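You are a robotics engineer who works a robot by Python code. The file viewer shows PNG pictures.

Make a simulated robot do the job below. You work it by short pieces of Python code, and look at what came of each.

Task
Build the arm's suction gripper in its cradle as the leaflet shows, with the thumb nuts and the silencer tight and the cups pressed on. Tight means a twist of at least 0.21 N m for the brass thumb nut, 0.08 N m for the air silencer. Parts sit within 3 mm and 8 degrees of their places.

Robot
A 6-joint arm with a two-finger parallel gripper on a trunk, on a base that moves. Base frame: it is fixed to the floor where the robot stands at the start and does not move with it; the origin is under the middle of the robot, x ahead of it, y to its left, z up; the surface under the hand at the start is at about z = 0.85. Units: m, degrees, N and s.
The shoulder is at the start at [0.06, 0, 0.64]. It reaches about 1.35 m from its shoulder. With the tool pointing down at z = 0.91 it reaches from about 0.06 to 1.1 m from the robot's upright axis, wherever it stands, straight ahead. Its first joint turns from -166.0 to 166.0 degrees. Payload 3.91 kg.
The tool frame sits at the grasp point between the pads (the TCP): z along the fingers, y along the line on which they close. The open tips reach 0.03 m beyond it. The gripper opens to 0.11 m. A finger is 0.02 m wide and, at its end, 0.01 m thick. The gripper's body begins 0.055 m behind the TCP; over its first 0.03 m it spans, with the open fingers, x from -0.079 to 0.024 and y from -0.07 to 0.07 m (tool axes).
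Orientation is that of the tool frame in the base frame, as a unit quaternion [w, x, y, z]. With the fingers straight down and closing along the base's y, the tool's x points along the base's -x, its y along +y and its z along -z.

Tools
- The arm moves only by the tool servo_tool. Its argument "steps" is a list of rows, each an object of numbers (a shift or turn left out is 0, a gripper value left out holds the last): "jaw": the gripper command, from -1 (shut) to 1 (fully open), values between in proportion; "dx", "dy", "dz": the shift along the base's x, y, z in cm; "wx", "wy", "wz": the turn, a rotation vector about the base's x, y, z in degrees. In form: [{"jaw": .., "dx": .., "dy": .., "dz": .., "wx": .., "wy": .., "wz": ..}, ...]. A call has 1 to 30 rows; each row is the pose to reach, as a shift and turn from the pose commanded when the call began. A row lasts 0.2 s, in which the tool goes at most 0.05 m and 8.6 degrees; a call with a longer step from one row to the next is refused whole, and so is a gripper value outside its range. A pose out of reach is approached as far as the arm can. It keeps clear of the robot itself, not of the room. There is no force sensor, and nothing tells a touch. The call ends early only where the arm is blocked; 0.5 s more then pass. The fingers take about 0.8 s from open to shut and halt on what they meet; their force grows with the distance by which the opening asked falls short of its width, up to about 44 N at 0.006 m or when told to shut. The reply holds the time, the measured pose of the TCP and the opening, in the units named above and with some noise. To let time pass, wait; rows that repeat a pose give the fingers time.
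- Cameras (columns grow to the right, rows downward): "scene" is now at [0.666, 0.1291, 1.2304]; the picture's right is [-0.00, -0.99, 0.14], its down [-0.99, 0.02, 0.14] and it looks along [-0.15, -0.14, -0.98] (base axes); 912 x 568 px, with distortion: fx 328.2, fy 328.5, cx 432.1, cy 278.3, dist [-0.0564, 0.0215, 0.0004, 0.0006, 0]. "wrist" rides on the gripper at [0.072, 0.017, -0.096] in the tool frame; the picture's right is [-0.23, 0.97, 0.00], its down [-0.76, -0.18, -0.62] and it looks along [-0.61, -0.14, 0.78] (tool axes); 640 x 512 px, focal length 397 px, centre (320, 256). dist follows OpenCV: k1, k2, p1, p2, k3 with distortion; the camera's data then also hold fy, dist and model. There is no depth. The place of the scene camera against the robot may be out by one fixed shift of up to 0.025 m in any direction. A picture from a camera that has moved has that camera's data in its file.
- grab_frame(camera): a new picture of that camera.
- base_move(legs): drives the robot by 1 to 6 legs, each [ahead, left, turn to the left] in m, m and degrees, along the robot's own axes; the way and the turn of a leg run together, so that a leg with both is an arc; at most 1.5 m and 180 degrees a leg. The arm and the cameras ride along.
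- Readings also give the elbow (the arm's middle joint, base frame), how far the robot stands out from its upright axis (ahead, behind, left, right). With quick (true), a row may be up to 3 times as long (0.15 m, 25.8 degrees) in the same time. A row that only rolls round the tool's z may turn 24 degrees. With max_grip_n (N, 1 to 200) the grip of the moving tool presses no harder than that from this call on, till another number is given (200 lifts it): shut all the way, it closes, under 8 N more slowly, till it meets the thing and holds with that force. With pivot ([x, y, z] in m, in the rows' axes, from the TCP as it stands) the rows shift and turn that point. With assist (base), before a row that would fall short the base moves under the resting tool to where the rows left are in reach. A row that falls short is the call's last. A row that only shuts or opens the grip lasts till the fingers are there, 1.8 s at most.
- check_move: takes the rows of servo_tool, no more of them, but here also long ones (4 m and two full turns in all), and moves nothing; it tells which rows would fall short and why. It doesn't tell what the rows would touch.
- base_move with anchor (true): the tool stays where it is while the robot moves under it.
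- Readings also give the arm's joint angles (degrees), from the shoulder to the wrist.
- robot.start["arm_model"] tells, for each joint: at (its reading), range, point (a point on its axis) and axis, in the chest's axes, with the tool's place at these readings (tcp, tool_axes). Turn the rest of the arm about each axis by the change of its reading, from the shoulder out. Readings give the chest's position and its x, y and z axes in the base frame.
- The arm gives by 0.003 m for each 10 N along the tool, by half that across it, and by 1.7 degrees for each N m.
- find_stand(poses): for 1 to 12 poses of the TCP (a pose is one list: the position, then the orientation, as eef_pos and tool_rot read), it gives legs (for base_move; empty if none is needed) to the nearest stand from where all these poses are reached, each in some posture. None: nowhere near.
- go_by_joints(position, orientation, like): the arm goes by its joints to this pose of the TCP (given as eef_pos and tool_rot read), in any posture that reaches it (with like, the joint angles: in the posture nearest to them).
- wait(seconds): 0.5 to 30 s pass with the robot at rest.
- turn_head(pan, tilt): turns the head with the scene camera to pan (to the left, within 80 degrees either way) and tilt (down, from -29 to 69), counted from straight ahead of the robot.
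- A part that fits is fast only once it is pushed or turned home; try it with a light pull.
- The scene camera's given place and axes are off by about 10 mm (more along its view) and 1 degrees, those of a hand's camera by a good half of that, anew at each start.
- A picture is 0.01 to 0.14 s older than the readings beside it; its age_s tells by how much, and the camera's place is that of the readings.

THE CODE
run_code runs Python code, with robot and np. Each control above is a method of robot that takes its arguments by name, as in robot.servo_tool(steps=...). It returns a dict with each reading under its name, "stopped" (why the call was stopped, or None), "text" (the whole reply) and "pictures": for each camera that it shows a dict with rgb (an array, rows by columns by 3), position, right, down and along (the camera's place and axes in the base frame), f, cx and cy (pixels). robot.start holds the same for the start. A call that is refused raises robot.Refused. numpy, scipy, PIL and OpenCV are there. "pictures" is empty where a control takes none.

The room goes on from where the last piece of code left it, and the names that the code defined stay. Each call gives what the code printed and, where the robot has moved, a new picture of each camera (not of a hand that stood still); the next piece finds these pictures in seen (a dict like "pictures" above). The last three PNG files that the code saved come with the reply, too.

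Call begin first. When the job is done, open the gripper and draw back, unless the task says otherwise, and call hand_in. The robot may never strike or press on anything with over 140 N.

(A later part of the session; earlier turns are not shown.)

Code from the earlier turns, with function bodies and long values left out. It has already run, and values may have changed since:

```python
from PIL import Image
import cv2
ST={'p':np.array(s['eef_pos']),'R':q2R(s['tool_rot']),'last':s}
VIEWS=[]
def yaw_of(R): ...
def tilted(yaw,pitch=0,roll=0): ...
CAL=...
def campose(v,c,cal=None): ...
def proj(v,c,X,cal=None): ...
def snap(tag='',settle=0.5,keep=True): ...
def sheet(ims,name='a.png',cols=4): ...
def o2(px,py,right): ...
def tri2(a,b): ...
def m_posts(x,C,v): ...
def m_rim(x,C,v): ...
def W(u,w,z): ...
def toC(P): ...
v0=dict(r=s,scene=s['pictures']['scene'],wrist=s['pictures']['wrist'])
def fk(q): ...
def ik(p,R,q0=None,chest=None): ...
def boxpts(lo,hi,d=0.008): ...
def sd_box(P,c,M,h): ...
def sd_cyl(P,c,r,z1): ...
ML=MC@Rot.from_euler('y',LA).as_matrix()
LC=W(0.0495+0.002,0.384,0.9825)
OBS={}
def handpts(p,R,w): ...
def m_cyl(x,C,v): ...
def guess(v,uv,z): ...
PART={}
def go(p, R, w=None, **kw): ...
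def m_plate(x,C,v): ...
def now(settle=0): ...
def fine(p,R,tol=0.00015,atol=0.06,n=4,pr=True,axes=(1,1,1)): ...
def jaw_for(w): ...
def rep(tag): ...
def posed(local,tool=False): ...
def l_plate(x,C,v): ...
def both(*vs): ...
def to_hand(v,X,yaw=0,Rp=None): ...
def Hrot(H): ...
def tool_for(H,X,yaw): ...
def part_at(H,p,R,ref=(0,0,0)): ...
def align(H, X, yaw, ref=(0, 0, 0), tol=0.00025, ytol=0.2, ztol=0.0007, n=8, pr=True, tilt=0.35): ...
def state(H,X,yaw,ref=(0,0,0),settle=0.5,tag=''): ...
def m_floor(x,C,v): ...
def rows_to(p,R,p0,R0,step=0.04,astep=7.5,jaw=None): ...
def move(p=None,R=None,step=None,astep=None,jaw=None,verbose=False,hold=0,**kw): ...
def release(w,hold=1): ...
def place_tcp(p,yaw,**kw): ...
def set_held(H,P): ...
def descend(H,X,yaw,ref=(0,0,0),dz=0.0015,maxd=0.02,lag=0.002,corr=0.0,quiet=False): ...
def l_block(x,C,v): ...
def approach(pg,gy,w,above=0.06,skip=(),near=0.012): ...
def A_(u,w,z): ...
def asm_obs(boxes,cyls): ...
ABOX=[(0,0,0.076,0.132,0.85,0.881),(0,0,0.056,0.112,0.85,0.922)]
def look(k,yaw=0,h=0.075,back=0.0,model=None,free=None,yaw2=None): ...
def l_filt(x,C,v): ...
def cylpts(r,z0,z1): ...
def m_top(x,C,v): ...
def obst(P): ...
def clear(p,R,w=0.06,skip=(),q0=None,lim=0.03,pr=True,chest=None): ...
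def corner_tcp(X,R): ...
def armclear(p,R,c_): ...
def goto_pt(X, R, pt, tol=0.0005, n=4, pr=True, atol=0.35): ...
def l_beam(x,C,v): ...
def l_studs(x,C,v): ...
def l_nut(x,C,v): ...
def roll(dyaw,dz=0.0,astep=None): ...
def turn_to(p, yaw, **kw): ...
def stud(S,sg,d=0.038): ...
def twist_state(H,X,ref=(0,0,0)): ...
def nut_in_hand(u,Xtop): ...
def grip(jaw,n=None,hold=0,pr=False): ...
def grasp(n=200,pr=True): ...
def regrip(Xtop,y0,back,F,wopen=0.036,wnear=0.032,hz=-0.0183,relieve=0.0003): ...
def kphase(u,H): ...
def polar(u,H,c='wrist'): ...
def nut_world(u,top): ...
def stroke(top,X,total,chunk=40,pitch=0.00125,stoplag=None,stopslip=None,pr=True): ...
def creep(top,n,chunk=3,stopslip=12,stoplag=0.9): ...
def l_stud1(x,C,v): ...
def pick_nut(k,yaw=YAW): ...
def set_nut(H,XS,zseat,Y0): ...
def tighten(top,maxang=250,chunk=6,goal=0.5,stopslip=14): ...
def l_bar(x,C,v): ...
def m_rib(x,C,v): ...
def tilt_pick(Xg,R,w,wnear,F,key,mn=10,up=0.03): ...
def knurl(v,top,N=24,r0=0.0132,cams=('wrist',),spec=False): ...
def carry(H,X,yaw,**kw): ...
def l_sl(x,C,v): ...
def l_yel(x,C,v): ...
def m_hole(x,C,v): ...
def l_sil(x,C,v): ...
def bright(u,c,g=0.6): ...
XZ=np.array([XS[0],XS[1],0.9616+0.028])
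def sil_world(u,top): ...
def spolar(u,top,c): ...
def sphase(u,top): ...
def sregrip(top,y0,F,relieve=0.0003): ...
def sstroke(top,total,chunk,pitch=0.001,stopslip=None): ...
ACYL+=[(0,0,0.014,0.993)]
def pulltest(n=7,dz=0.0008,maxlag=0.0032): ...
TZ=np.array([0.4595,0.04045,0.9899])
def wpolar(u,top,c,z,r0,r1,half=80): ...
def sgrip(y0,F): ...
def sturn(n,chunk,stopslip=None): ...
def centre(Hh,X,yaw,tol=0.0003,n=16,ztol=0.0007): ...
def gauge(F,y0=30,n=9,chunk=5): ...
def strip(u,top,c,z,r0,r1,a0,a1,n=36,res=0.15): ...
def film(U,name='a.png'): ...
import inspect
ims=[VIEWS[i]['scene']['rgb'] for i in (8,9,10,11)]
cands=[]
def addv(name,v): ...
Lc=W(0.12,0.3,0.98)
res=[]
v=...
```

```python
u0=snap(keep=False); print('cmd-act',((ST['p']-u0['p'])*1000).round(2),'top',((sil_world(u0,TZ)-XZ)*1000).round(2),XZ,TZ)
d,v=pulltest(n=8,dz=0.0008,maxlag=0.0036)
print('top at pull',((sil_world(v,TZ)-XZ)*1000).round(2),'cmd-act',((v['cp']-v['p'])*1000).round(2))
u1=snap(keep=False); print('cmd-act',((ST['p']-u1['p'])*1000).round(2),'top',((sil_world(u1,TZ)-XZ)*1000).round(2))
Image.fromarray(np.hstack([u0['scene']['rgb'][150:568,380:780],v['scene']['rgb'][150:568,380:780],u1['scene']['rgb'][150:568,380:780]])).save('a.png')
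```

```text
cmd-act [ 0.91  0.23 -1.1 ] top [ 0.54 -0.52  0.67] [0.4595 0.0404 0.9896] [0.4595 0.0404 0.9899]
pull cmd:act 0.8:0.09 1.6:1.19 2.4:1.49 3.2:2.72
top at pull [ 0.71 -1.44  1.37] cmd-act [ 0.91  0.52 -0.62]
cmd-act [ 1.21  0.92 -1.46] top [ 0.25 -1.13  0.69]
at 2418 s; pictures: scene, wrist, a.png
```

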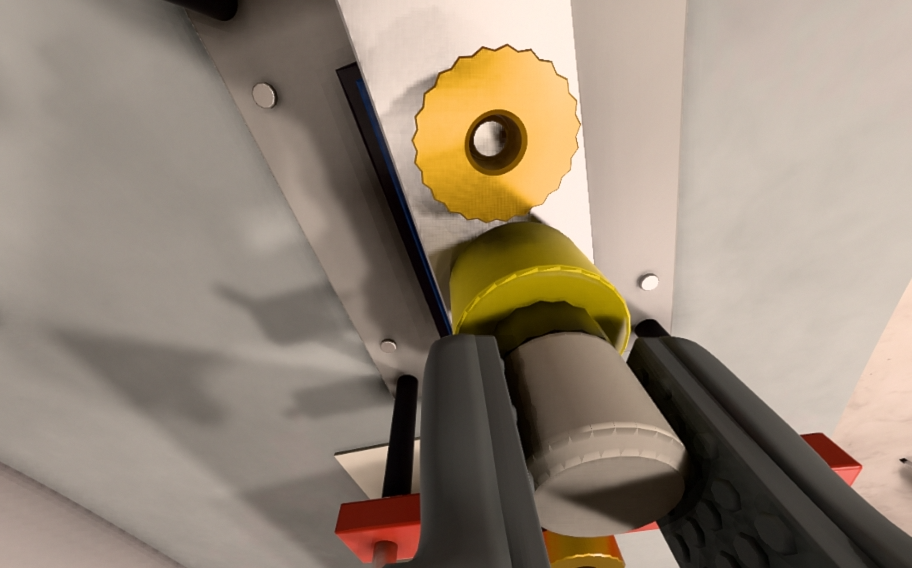

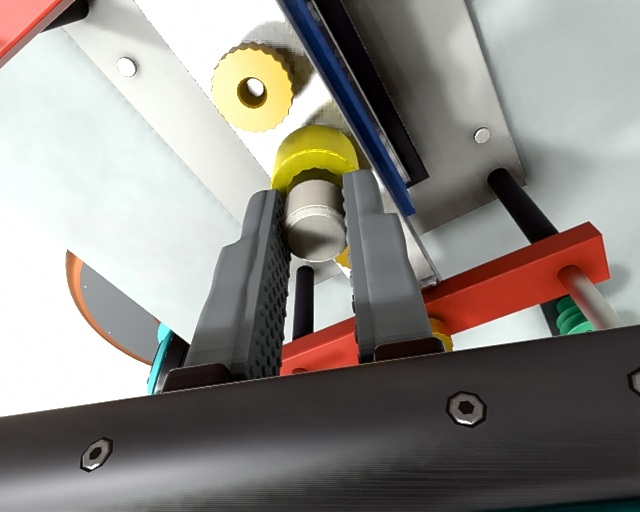

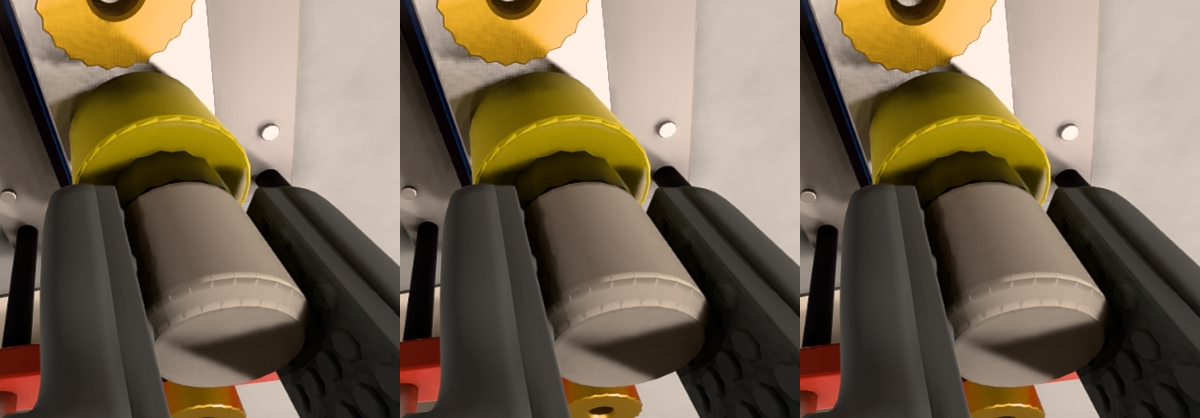

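```python
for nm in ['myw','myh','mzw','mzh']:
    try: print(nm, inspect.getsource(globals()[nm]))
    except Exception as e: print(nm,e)
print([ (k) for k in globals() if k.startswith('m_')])
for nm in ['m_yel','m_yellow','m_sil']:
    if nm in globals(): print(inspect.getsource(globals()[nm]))
u=snap(keep=False); t=sil_world(u,TZ+[0,0,0.0004]); print(t,u['p'],yaw_of(u['R']))
out=[]
for i in range(7):
    move(ST['p']+[0,0,0.001]); a,Ra=now(0.5); out.append('%.1f|%.1f'%((a[2]-1)*1000,(ST['p']-a)[2]*1000))
    if (ST['p']-a)[2]>0.0012: break
print(out)
u=snap(keep=False); t=sil_world(u,t+[0,0,u['p'][2]-u1['p'][2]]); print(t,u['p'])
```

```text
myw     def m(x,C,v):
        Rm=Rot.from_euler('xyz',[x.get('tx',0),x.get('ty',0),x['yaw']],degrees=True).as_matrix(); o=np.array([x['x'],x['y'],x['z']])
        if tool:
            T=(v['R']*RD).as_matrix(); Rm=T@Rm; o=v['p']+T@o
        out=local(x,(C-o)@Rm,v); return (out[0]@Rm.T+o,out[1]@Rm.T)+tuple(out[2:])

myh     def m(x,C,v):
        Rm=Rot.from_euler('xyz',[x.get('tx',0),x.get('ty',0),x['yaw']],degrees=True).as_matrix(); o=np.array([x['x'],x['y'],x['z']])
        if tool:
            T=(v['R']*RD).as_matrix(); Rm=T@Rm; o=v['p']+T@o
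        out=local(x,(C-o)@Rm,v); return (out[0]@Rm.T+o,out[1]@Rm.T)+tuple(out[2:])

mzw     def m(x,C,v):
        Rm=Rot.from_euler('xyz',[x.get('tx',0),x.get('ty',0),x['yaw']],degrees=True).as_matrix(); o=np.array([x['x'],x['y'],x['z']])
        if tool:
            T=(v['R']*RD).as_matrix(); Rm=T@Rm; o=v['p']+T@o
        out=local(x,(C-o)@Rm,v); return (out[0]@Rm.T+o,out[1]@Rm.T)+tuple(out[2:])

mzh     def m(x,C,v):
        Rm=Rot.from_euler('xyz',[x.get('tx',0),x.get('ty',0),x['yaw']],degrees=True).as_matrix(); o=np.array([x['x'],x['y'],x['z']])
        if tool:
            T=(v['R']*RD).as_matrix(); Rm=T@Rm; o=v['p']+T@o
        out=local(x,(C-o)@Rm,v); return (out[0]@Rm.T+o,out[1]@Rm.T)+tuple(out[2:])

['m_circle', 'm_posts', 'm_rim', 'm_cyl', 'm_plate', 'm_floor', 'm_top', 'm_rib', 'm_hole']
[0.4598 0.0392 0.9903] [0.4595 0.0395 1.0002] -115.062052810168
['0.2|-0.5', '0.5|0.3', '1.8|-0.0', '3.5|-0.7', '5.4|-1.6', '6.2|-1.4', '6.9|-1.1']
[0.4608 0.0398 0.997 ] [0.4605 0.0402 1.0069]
at 2427 s; pictures: scene, wrist
```

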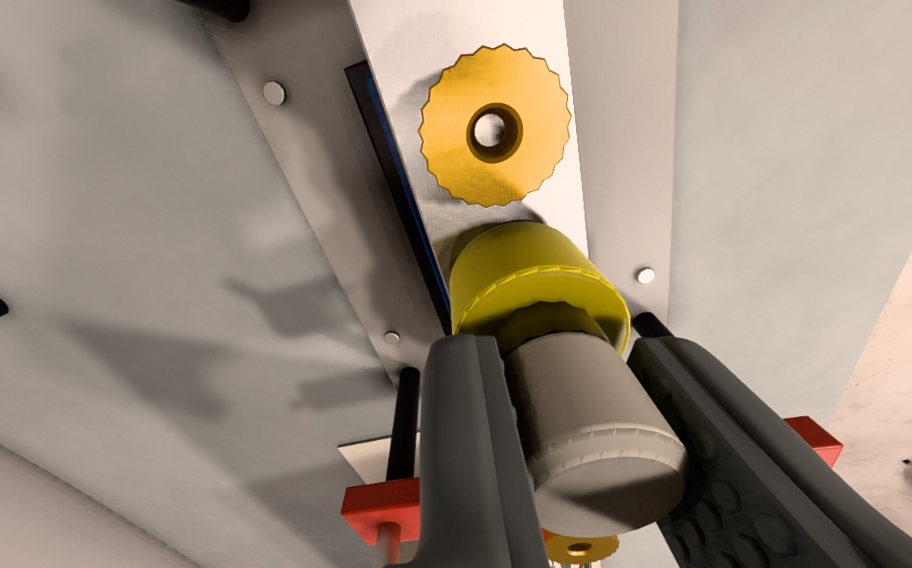

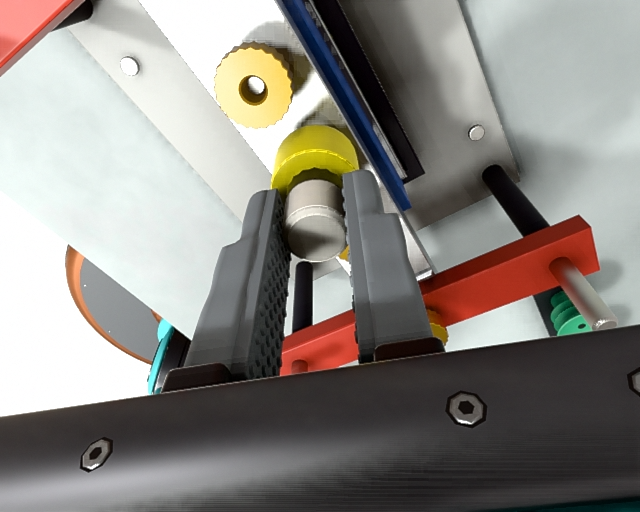

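```python
grasp(200)
u=snap(keep=False); t=sil_world(u,t); print(t,u['p'],((ST['p']-u['p'])*1000).round(2))
Hq=to_hand(u,t,0)
out=[]
for i in range(22):
    move(ST['p']-[0,0,0.0007]); a,Ra=now(0.5); Q,_=part_at(Hq,a,Ra); out.append('(%.1f %.1f %.2f|%.1f)'%(*((Q-XZ)*1000),(a-ST['p'])[2]*1000))
    if (a-ST['p'])[2]>0.0072: break
print(' '.join(out))
u=snap(keep=False); t=sil_world(u,XZ); print('top',((t-XZ)*1000).round(2),'pred',((part_at(Hq,u['p'],u['R'])[0]-XZ)*1000).round(2))
```

```text
holding 0.0207
[0.4605 0.0395 0.9969] [0.4603 0.0399 1.0068] [ 0.49  0.64 -1.04]
(1.0 -0.9 7.29|1.7) (0.6 -0.4 6.69|1.8) (0.5 -0.7 5.39|1.2) (0.2 -0.2 4.79|1.3) (0.3 -1.1 4.19|1.4) (0.5 -0.5 3.18|1.1) (0.5 -0.5 3.07|1.7) (0.2 -0.9 1.92|1.3) (-0.1 -0.4 1.39|1.4) (0.4 -0.4 0.77|1.5) (0.5 -0.4 0.70|2.1) (0.4 -0.5 0.69|2.8) (0.5 -0.5 0.67|3.5) (0.2 -1.0 0.72|4.3) (0.2 -0.8 0.70|4.9) (0.2 -0.7 0.66|5.6) (-0.0 -0.6 0.70|6.3) (-0.1 -0.6 0.70|7.0) (0.2 -0.6 0.61|7.7)
top [ 0.24 -0.58  0.6 ] pred [ 0.17 -0.61  0.61]
at 2447 s; pictures: scene, wrist
```

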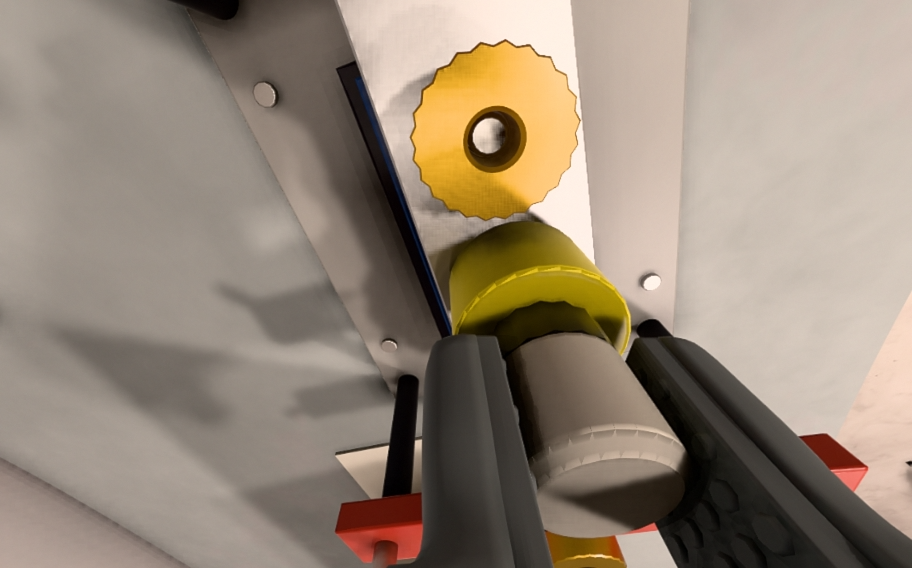

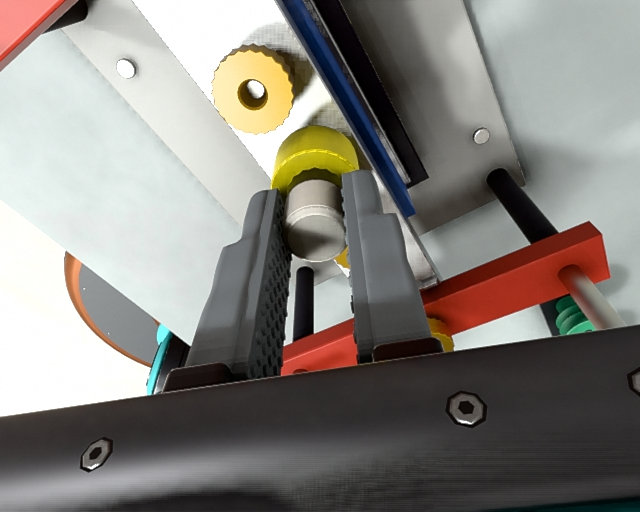

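```python
out=[]
for i in range(7):
    move(ST['p']-[0,0,0.0007]); u=snap(keep=False); t=sil_world(u,XZ); Q,_=part_at(Hq,u['p'],u['R']); out.append('(%.1f %.1f %.2f [%.2f]|%.1f)'%(*((t-XZ)*1000),(Q-XZ)[2]*1000,(u['p']-ST['p'])[2]*1000))
    if (u['p']-ST['p'])[2]>0.012: break
print(' '.join(out))
move(np.r_[ST['p'][:2],u['p'][2]-0.0013],step=0.003)
u=snap(keep=False); t=sil_world(u,XZ); print('unloaded top',((t-XZ)*1000).round(2),'cmd-act',((ST['p']-u['p'])*1000).round(2))
d,v=pulltest(n=7,dz=0.0008,maxlag=0.0032)
print('top at pull',((sil_world(v,TZ)-XZ)*1000).round(2),'cmd-act',((v['cp']-v['p'])*1000).round(2))
u1=snap(keep=False); print('cmd-act',((ST['p']-u1['p'])*1000).round(2),'top',((sil_world(u1,TZ)-XZ)*1000).round(2))
```

```text
(0.1 -0.6 0.54 [0.57]|8.3) (0.1 -0.5 0.60 [0.57]|9.0) (0.4 -0.5 0.24 [0.40]|9.5) (0.3 -0.4 0.43 [0.43]|10.3) (0.2 -0.3 0.58 [0.35]|10.9) (0.3 -0.5 0.24 [0.31]|11.6) (0.3 -0.4 0.49 [0.23]|12.2)
unloaded top [ 0.52 -0.36  0.31] cmd-act [ 1.16  0.04 -1.45]
pull cmd:act 0.8:0.50 1.6:1.18 2.4:2.19
top at pull [ 0.33 -1.71  1.3 ] cmd-act [ 1.65  0.53 -1.24]
cmd-act [ 1.24  0.24 -1.69] top [ 0.4  -0.3   0.68]
at 2460 s; pictures: scene, wrist
```

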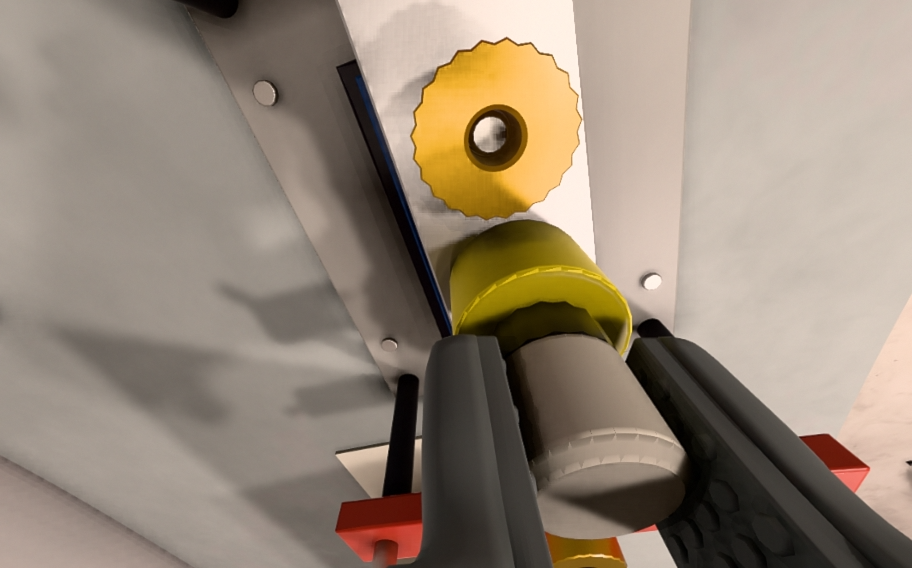

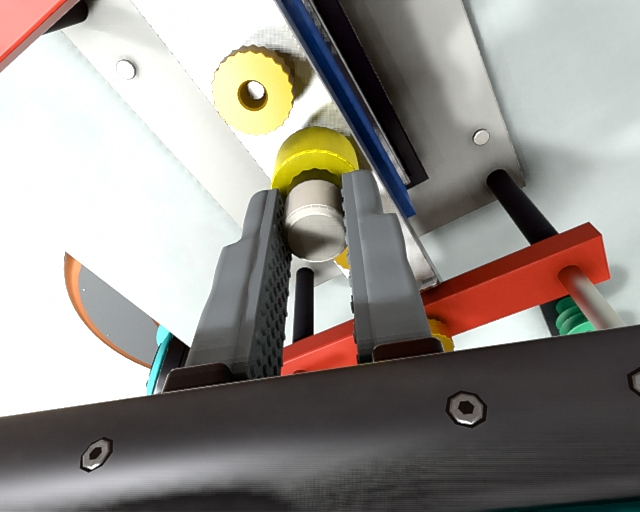

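```python
release(0.034)
move(ST['p']+[0,0,0.08],step=0.015)
ims=[v0['wrist']['rgb'],VIEWS[13]['wrist']['rgb'],VIEWS[31]['wrist']['rgb']]
Image.fromarray(np.hstack(ims)).save('a.png')
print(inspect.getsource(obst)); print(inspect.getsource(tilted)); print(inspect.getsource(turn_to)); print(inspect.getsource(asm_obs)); print(ABOX,ACYL); print(OBS.keys()); print(PART)
print(CAL)
```

```text
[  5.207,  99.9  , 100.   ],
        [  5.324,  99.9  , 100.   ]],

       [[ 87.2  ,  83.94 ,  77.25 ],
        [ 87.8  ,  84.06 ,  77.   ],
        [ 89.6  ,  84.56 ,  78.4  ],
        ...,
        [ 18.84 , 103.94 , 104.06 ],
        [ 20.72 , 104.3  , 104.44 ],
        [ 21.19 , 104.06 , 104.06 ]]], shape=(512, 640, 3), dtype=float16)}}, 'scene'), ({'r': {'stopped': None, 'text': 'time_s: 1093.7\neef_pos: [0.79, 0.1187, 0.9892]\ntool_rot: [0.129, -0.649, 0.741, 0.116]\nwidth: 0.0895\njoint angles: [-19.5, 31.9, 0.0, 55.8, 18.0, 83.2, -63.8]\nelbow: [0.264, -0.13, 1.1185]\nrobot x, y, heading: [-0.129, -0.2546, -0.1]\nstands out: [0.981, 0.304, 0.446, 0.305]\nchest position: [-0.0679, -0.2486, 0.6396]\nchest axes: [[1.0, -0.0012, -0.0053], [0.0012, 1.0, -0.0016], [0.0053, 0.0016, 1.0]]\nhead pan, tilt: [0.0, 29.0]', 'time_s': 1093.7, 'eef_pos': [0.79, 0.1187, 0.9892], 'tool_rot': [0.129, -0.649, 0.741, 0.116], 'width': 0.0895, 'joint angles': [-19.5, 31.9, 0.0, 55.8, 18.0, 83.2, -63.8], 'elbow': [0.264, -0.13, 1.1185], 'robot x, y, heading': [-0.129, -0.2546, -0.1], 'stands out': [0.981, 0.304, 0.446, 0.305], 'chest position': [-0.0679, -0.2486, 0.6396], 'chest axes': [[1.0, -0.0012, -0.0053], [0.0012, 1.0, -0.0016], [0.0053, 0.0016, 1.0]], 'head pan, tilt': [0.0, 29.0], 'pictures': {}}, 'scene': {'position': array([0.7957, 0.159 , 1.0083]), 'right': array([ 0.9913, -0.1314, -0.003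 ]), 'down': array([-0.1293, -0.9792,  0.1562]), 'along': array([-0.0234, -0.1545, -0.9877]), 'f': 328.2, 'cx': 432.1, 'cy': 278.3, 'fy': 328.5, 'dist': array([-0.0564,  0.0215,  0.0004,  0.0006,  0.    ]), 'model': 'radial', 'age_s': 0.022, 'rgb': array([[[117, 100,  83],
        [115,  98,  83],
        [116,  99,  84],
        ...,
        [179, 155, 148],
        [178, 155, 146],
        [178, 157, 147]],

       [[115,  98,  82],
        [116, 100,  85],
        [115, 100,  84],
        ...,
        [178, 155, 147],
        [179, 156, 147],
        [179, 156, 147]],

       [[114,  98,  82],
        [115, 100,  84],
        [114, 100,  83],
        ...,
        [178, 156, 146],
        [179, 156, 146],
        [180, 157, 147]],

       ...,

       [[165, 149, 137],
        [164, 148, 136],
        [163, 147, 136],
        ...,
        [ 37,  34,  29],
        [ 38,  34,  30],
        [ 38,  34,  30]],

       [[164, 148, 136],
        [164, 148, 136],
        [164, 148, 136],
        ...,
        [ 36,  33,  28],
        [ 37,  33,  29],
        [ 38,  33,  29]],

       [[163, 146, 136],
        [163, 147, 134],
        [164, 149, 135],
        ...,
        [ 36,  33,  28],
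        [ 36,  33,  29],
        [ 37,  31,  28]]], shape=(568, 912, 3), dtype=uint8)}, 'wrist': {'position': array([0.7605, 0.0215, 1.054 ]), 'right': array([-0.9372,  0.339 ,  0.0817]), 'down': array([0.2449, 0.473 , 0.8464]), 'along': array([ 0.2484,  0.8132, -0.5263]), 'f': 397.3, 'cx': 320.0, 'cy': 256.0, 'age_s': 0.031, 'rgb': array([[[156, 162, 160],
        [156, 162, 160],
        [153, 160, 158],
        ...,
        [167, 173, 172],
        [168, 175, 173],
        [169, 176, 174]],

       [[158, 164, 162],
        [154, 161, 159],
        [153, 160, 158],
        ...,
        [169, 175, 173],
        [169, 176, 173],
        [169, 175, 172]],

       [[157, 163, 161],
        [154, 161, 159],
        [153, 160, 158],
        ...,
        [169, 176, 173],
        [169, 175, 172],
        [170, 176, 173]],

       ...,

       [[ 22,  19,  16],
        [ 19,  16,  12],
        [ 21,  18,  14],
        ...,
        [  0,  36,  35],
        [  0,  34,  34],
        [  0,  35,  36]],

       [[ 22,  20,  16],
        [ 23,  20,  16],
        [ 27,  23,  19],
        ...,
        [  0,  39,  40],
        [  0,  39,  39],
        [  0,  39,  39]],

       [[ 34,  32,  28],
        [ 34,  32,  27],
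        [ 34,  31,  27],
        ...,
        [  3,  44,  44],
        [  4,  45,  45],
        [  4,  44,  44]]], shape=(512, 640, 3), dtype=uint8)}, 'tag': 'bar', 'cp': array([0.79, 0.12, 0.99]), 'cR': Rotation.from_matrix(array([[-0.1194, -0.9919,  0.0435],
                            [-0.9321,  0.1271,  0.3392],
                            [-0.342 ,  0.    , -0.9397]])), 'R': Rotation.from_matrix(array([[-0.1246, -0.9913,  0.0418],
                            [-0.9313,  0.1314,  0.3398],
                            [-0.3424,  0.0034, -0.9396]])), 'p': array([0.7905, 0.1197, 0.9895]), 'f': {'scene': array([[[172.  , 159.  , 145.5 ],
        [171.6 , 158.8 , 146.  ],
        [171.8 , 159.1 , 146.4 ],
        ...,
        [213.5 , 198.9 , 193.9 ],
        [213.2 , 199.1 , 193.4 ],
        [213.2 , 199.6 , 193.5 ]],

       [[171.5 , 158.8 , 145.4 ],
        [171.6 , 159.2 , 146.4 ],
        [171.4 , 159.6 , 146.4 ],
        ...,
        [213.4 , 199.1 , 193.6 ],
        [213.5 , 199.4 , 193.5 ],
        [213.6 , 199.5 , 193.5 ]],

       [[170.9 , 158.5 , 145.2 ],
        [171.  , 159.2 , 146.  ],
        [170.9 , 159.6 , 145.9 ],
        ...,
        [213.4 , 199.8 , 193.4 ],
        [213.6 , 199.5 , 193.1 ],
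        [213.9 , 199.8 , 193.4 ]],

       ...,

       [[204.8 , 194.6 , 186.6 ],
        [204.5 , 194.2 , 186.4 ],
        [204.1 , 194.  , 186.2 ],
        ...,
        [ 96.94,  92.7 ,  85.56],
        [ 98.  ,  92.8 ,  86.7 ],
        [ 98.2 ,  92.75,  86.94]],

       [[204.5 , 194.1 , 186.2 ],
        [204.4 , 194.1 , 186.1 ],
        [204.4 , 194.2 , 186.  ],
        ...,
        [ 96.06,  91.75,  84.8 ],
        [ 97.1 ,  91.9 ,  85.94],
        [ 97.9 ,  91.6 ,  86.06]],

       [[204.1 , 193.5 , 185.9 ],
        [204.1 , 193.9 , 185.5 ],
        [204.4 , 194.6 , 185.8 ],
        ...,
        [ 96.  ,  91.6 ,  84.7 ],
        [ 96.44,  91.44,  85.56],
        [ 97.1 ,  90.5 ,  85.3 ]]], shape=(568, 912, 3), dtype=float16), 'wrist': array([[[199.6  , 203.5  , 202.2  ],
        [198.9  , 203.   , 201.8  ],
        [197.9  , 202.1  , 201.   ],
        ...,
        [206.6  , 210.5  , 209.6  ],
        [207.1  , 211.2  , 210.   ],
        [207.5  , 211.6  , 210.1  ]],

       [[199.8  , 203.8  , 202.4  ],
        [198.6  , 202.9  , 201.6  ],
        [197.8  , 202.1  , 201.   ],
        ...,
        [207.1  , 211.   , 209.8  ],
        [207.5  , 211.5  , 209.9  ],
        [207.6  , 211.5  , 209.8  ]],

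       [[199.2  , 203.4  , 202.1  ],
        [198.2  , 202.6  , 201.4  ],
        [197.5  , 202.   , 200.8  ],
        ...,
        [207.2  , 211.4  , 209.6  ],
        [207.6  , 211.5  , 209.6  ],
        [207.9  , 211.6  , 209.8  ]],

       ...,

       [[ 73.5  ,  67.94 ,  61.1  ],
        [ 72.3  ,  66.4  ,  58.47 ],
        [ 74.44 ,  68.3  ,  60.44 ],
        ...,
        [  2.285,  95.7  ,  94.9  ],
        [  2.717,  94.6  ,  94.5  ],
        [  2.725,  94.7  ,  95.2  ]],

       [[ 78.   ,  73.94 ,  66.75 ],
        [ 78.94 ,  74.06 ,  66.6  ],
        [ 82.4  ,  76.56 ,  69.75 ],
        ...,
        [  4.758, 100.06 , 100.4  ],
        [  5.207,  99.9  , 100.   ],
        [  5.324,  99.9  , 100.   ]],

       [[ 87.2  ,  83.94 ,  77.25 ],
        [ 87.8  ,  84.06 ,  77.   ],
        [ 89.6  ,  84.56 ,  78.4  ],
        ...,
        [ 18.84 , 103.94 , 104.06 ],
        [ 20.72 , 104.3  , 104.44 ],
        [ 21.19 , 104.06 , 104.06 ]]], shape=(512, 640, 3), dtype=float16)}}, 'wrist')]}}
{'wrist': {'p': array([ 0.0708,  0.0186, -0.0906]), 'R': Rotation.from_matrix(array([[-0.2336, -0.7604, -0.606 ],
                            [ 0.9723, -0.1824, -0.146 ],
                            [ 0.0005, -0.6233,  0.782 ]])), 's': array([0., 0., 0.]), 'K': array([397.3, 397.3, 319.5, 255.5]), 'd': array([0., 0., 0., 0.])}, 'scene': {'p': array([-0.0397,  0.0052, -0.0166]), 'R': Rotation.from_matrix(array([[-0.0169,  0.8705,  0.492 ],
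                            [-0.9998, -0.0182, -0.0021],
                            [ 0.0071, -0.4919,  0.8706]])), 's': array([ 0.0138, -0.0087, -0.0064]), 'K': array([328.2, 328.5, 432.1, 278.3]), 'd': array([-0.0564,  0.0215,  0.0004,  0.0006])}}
at 2463 s; pictures: scene, wrist, a.png
```

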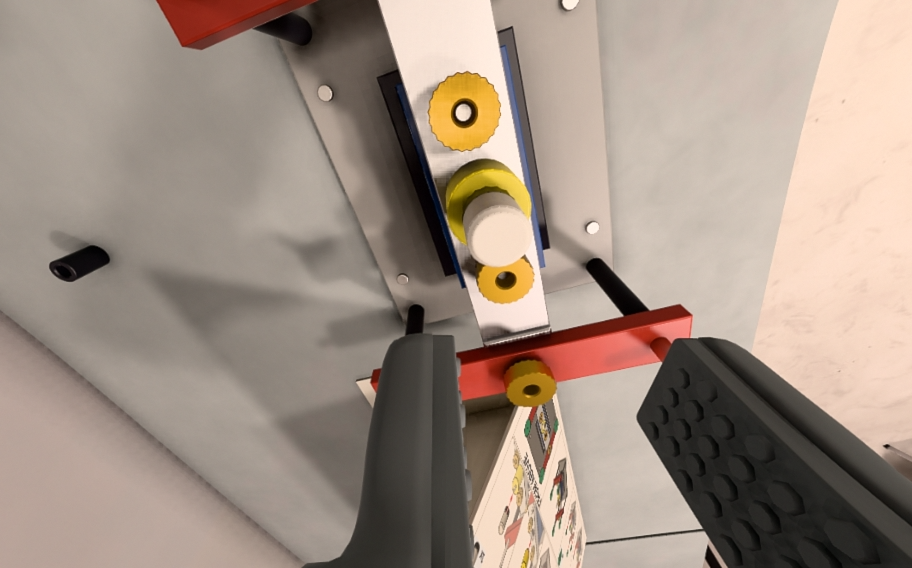

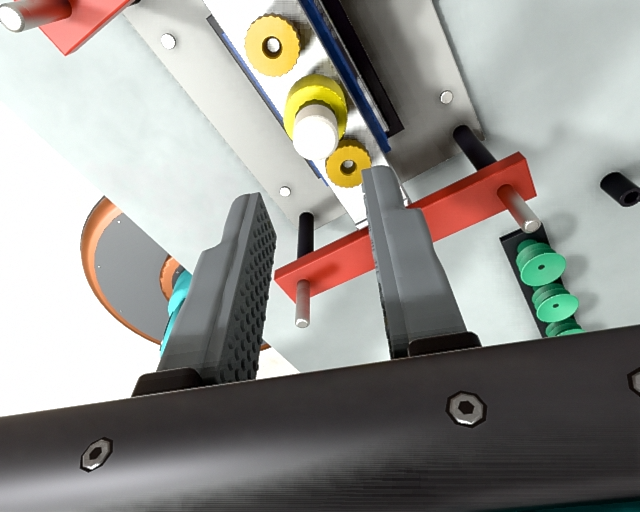

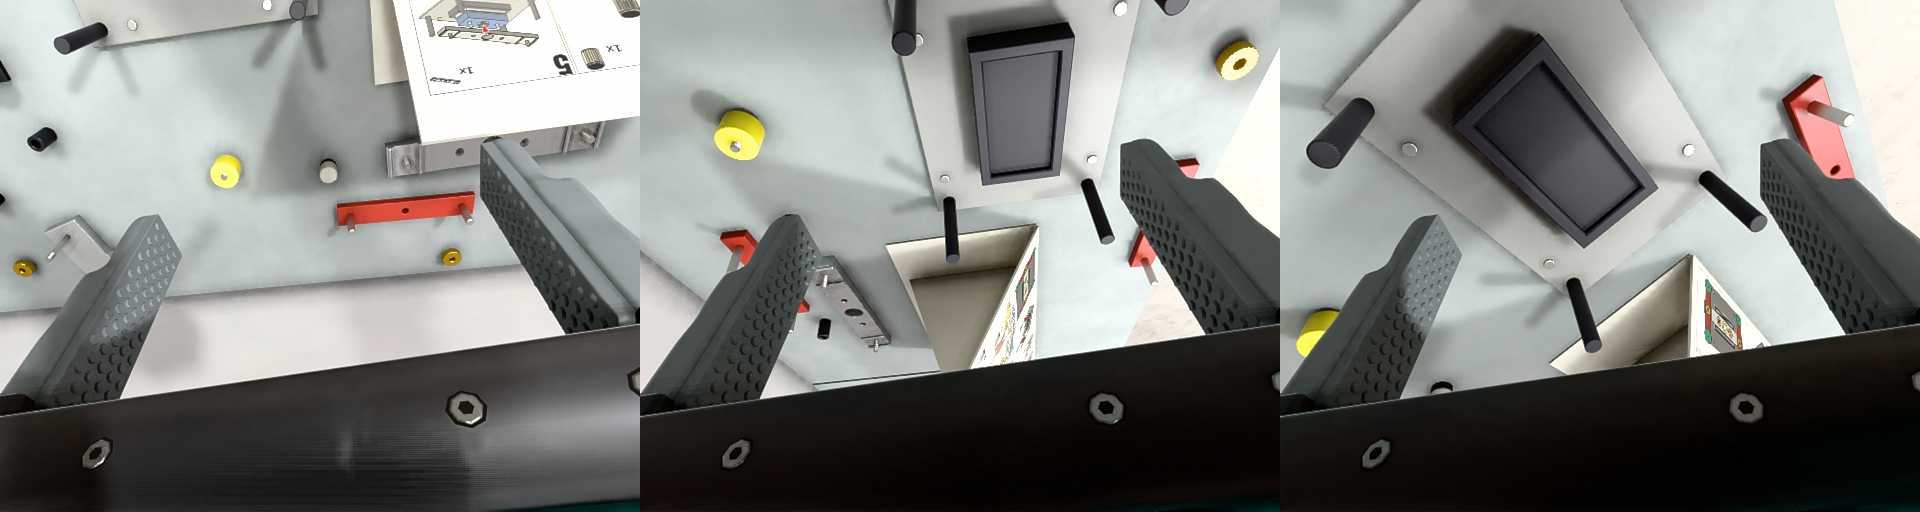

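```python
print(np.round(ABOX,4) if not isinstance(ABOX,dict) else ABOX); print(ACYL); print(list(OBS.keys())); print(list(PART.keys()))
for y,pi in [(-6,0),(-6,30),(174,0),(174,30),(174,-30)]:
    R=tilted(y,pi); print(y,pi,'scene along',(R*CAL['scene']['R']).apply([0,0,1]).round(2),'wrist along',(R*CAL['wrist']['R']).apply([0,0,1]).round(2),'tool z',R.apply([0,0,1]).round(2))
```

```text
[[ 0.      0.      0.076   0.132   0.85    0.881 ]
 [ 0.      0.      0.056   0.112   0.85    0.922 ]
 [ 0.      0.      0.04    0.252   0.9217  0.941 ]
 [ 0.0012  0.104   0.182   0.03    0.9378  0.95  ]
 [-0.0006 -0.104   0.182   0.03    0.9378  0.95  ]]
[(0, 0.038, 0.004, 0.947), (0, -0.038, 0.004, 0.947), (0, 0, 0.012, 0.932), (0, 0.104, 0.004, 0.958), (0, -0.104, 0.004, 0.958), (0, -0.038, 0.014, 0.9535), (0, 0.038, 0.014, 0.9535), (0.076, 0.103, 0.005, 0.99), (-0.074, 0.1045, 0.005, 0.99), (0.0744, -0.105, 0.005, 0.99), (-0.0756, -0.1035, 0.005, 0.99), (0, -0.104, 0.014, 0.9655), (0, 0.104, 0.014, 0.9655), (0, 0, 0.017, 0.9615), (0, 0, 0.004, 0.969), (0, 0, 0.014, 0.993)]
['slA', 'slB', 'slC', 'cup0', 'cup1', 'cup2', 'cup3', 'asm', 'slD']
['nutA', 'nutB', 'nutC', 'nutD', 'slA', 'slB', 'slC', 'slD', 'filt', 'yel', 'sil']
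-6 0 scene along [-0.49  0.05 -0.87] wrist along [ 0.59 -0.21 -0.78] tool z [ 0.  0. -1.]
-6 30 scene along [ 0.01 -0.   -1.  ] wrist along [ 0.9  -0.24 -0.37] tool z [ 0.5  -0.05 -0.87]
174 0 scene along [ 0.49 -0.05 -0.87] wrist along [-0.59  0.21 -0.78] tool z [ 0.  0. -1.]
174 30 scene along [-0.01  0.   -1.  ] wrist along [-0.9   0.24 -0.37] tool z [-0.5   0.05 -0.87]
174 -30 scene along [ 0.86 -0.09 -0.51] wrist along [-0.12  0.16 -0.98] tool z [ 0.5  -0.05 -0.87]
at 2463 s; pictures: none, as the robot has not moved
```

```python
print(toC(LC[None]),ML)
turn_to(W(-0.08,0.0,1.12),174)
grip(1)
LV=[]
for (u_,w_,z_) in [(-0.11,0.27,1.05),(-0.12,0.40,1.04),(-0.12,0.5,1.04)]:
    go(W(u_,w_,z_),tilted(174,-30),mn=15); LV.append(snap(keep=False))
sheet([v['scene']['rgb'] for v in LV],cols=2)
```

```text
[[0.0515 0.384  0.9825]] [[ 0.8663  0.1106  0.4871]
 [-0.0964  0.9939 -0.0542]
 [-0.4901  0.      0.8717]]
at 2481 s; pictures: scene, wrist, a.png
```

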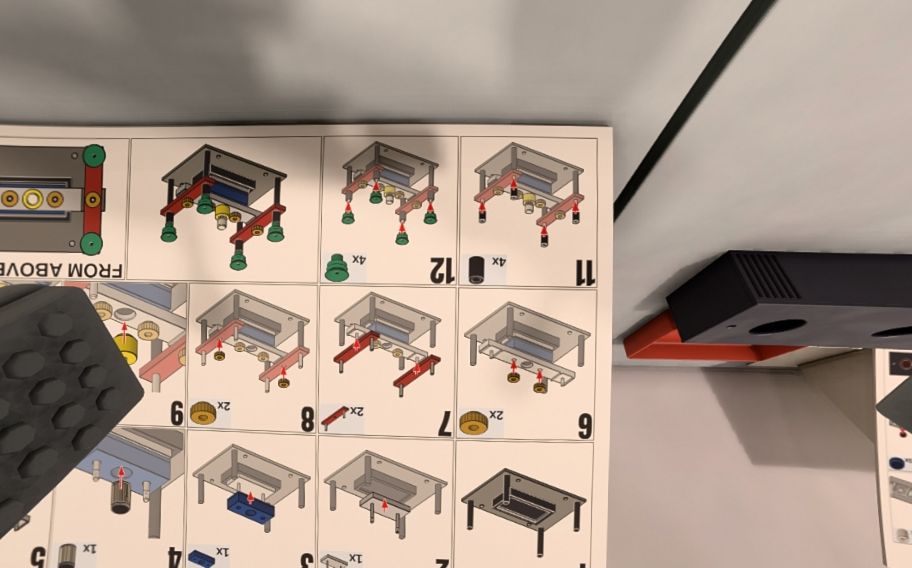

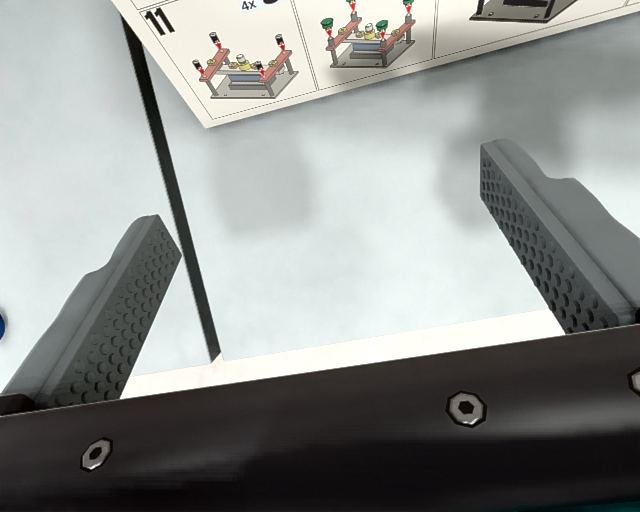

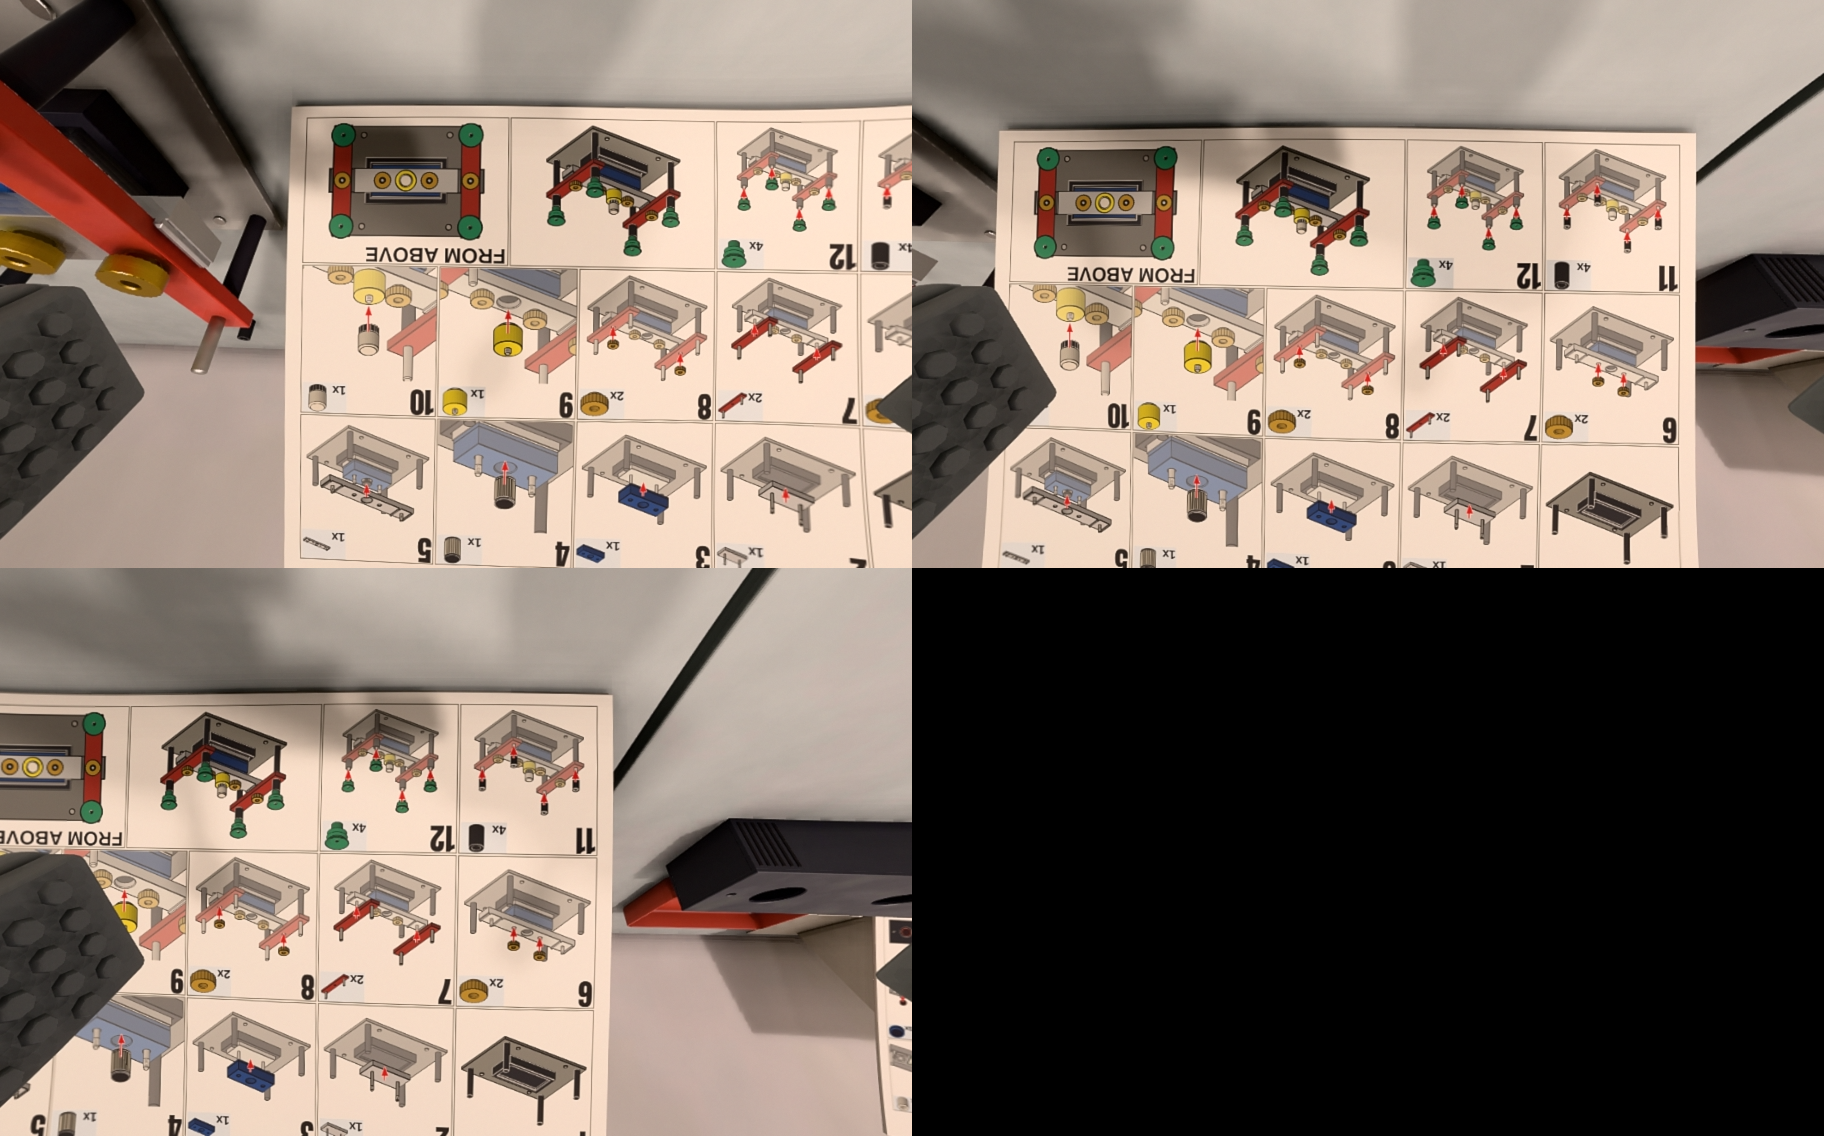

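```python
go(W(-0.11,0.29,1.06),tilted(174,-30),mn=15)
go(W(-0.035,0.26,1.03),tilted(174,-30),mn=12); a_=snap(keep=False)
go(W(-0.11,0.29,1.06),tilted(174,-30),mn=15)
go(W(-0.11,0.47,1.0),tilted(174,-30),mn=15)
go(W(-0.085,0.47,0.955),tilted(174,-30),mn=12); b_=snap(keep=False)
go(W(-0.12,0.45,1.08),tilted(174,-30),mn=15)
go(W(-0.11,0.2,1.12),tilted(174,-15),mn=15)
go(W(-0.06,0.0,1.12),tilted(174,0),mn=15)
Image.fromarray(cv2.resize(a_['scene']['rgb'][::-1,::-1],None,fx=2,fy=2,interpolation=cv2.INTER_CUBIC)).save('a.png')
Image.fromarray(cv2.resize(b_['scene']['rgb'][::-1,::-1],None,fx=2,fy=2,interpolation=cv2.INTER_CUBIC)).save('b.png')
```

```text
at 2495 s; pictures: scene, wrist, a.png, b.png
```

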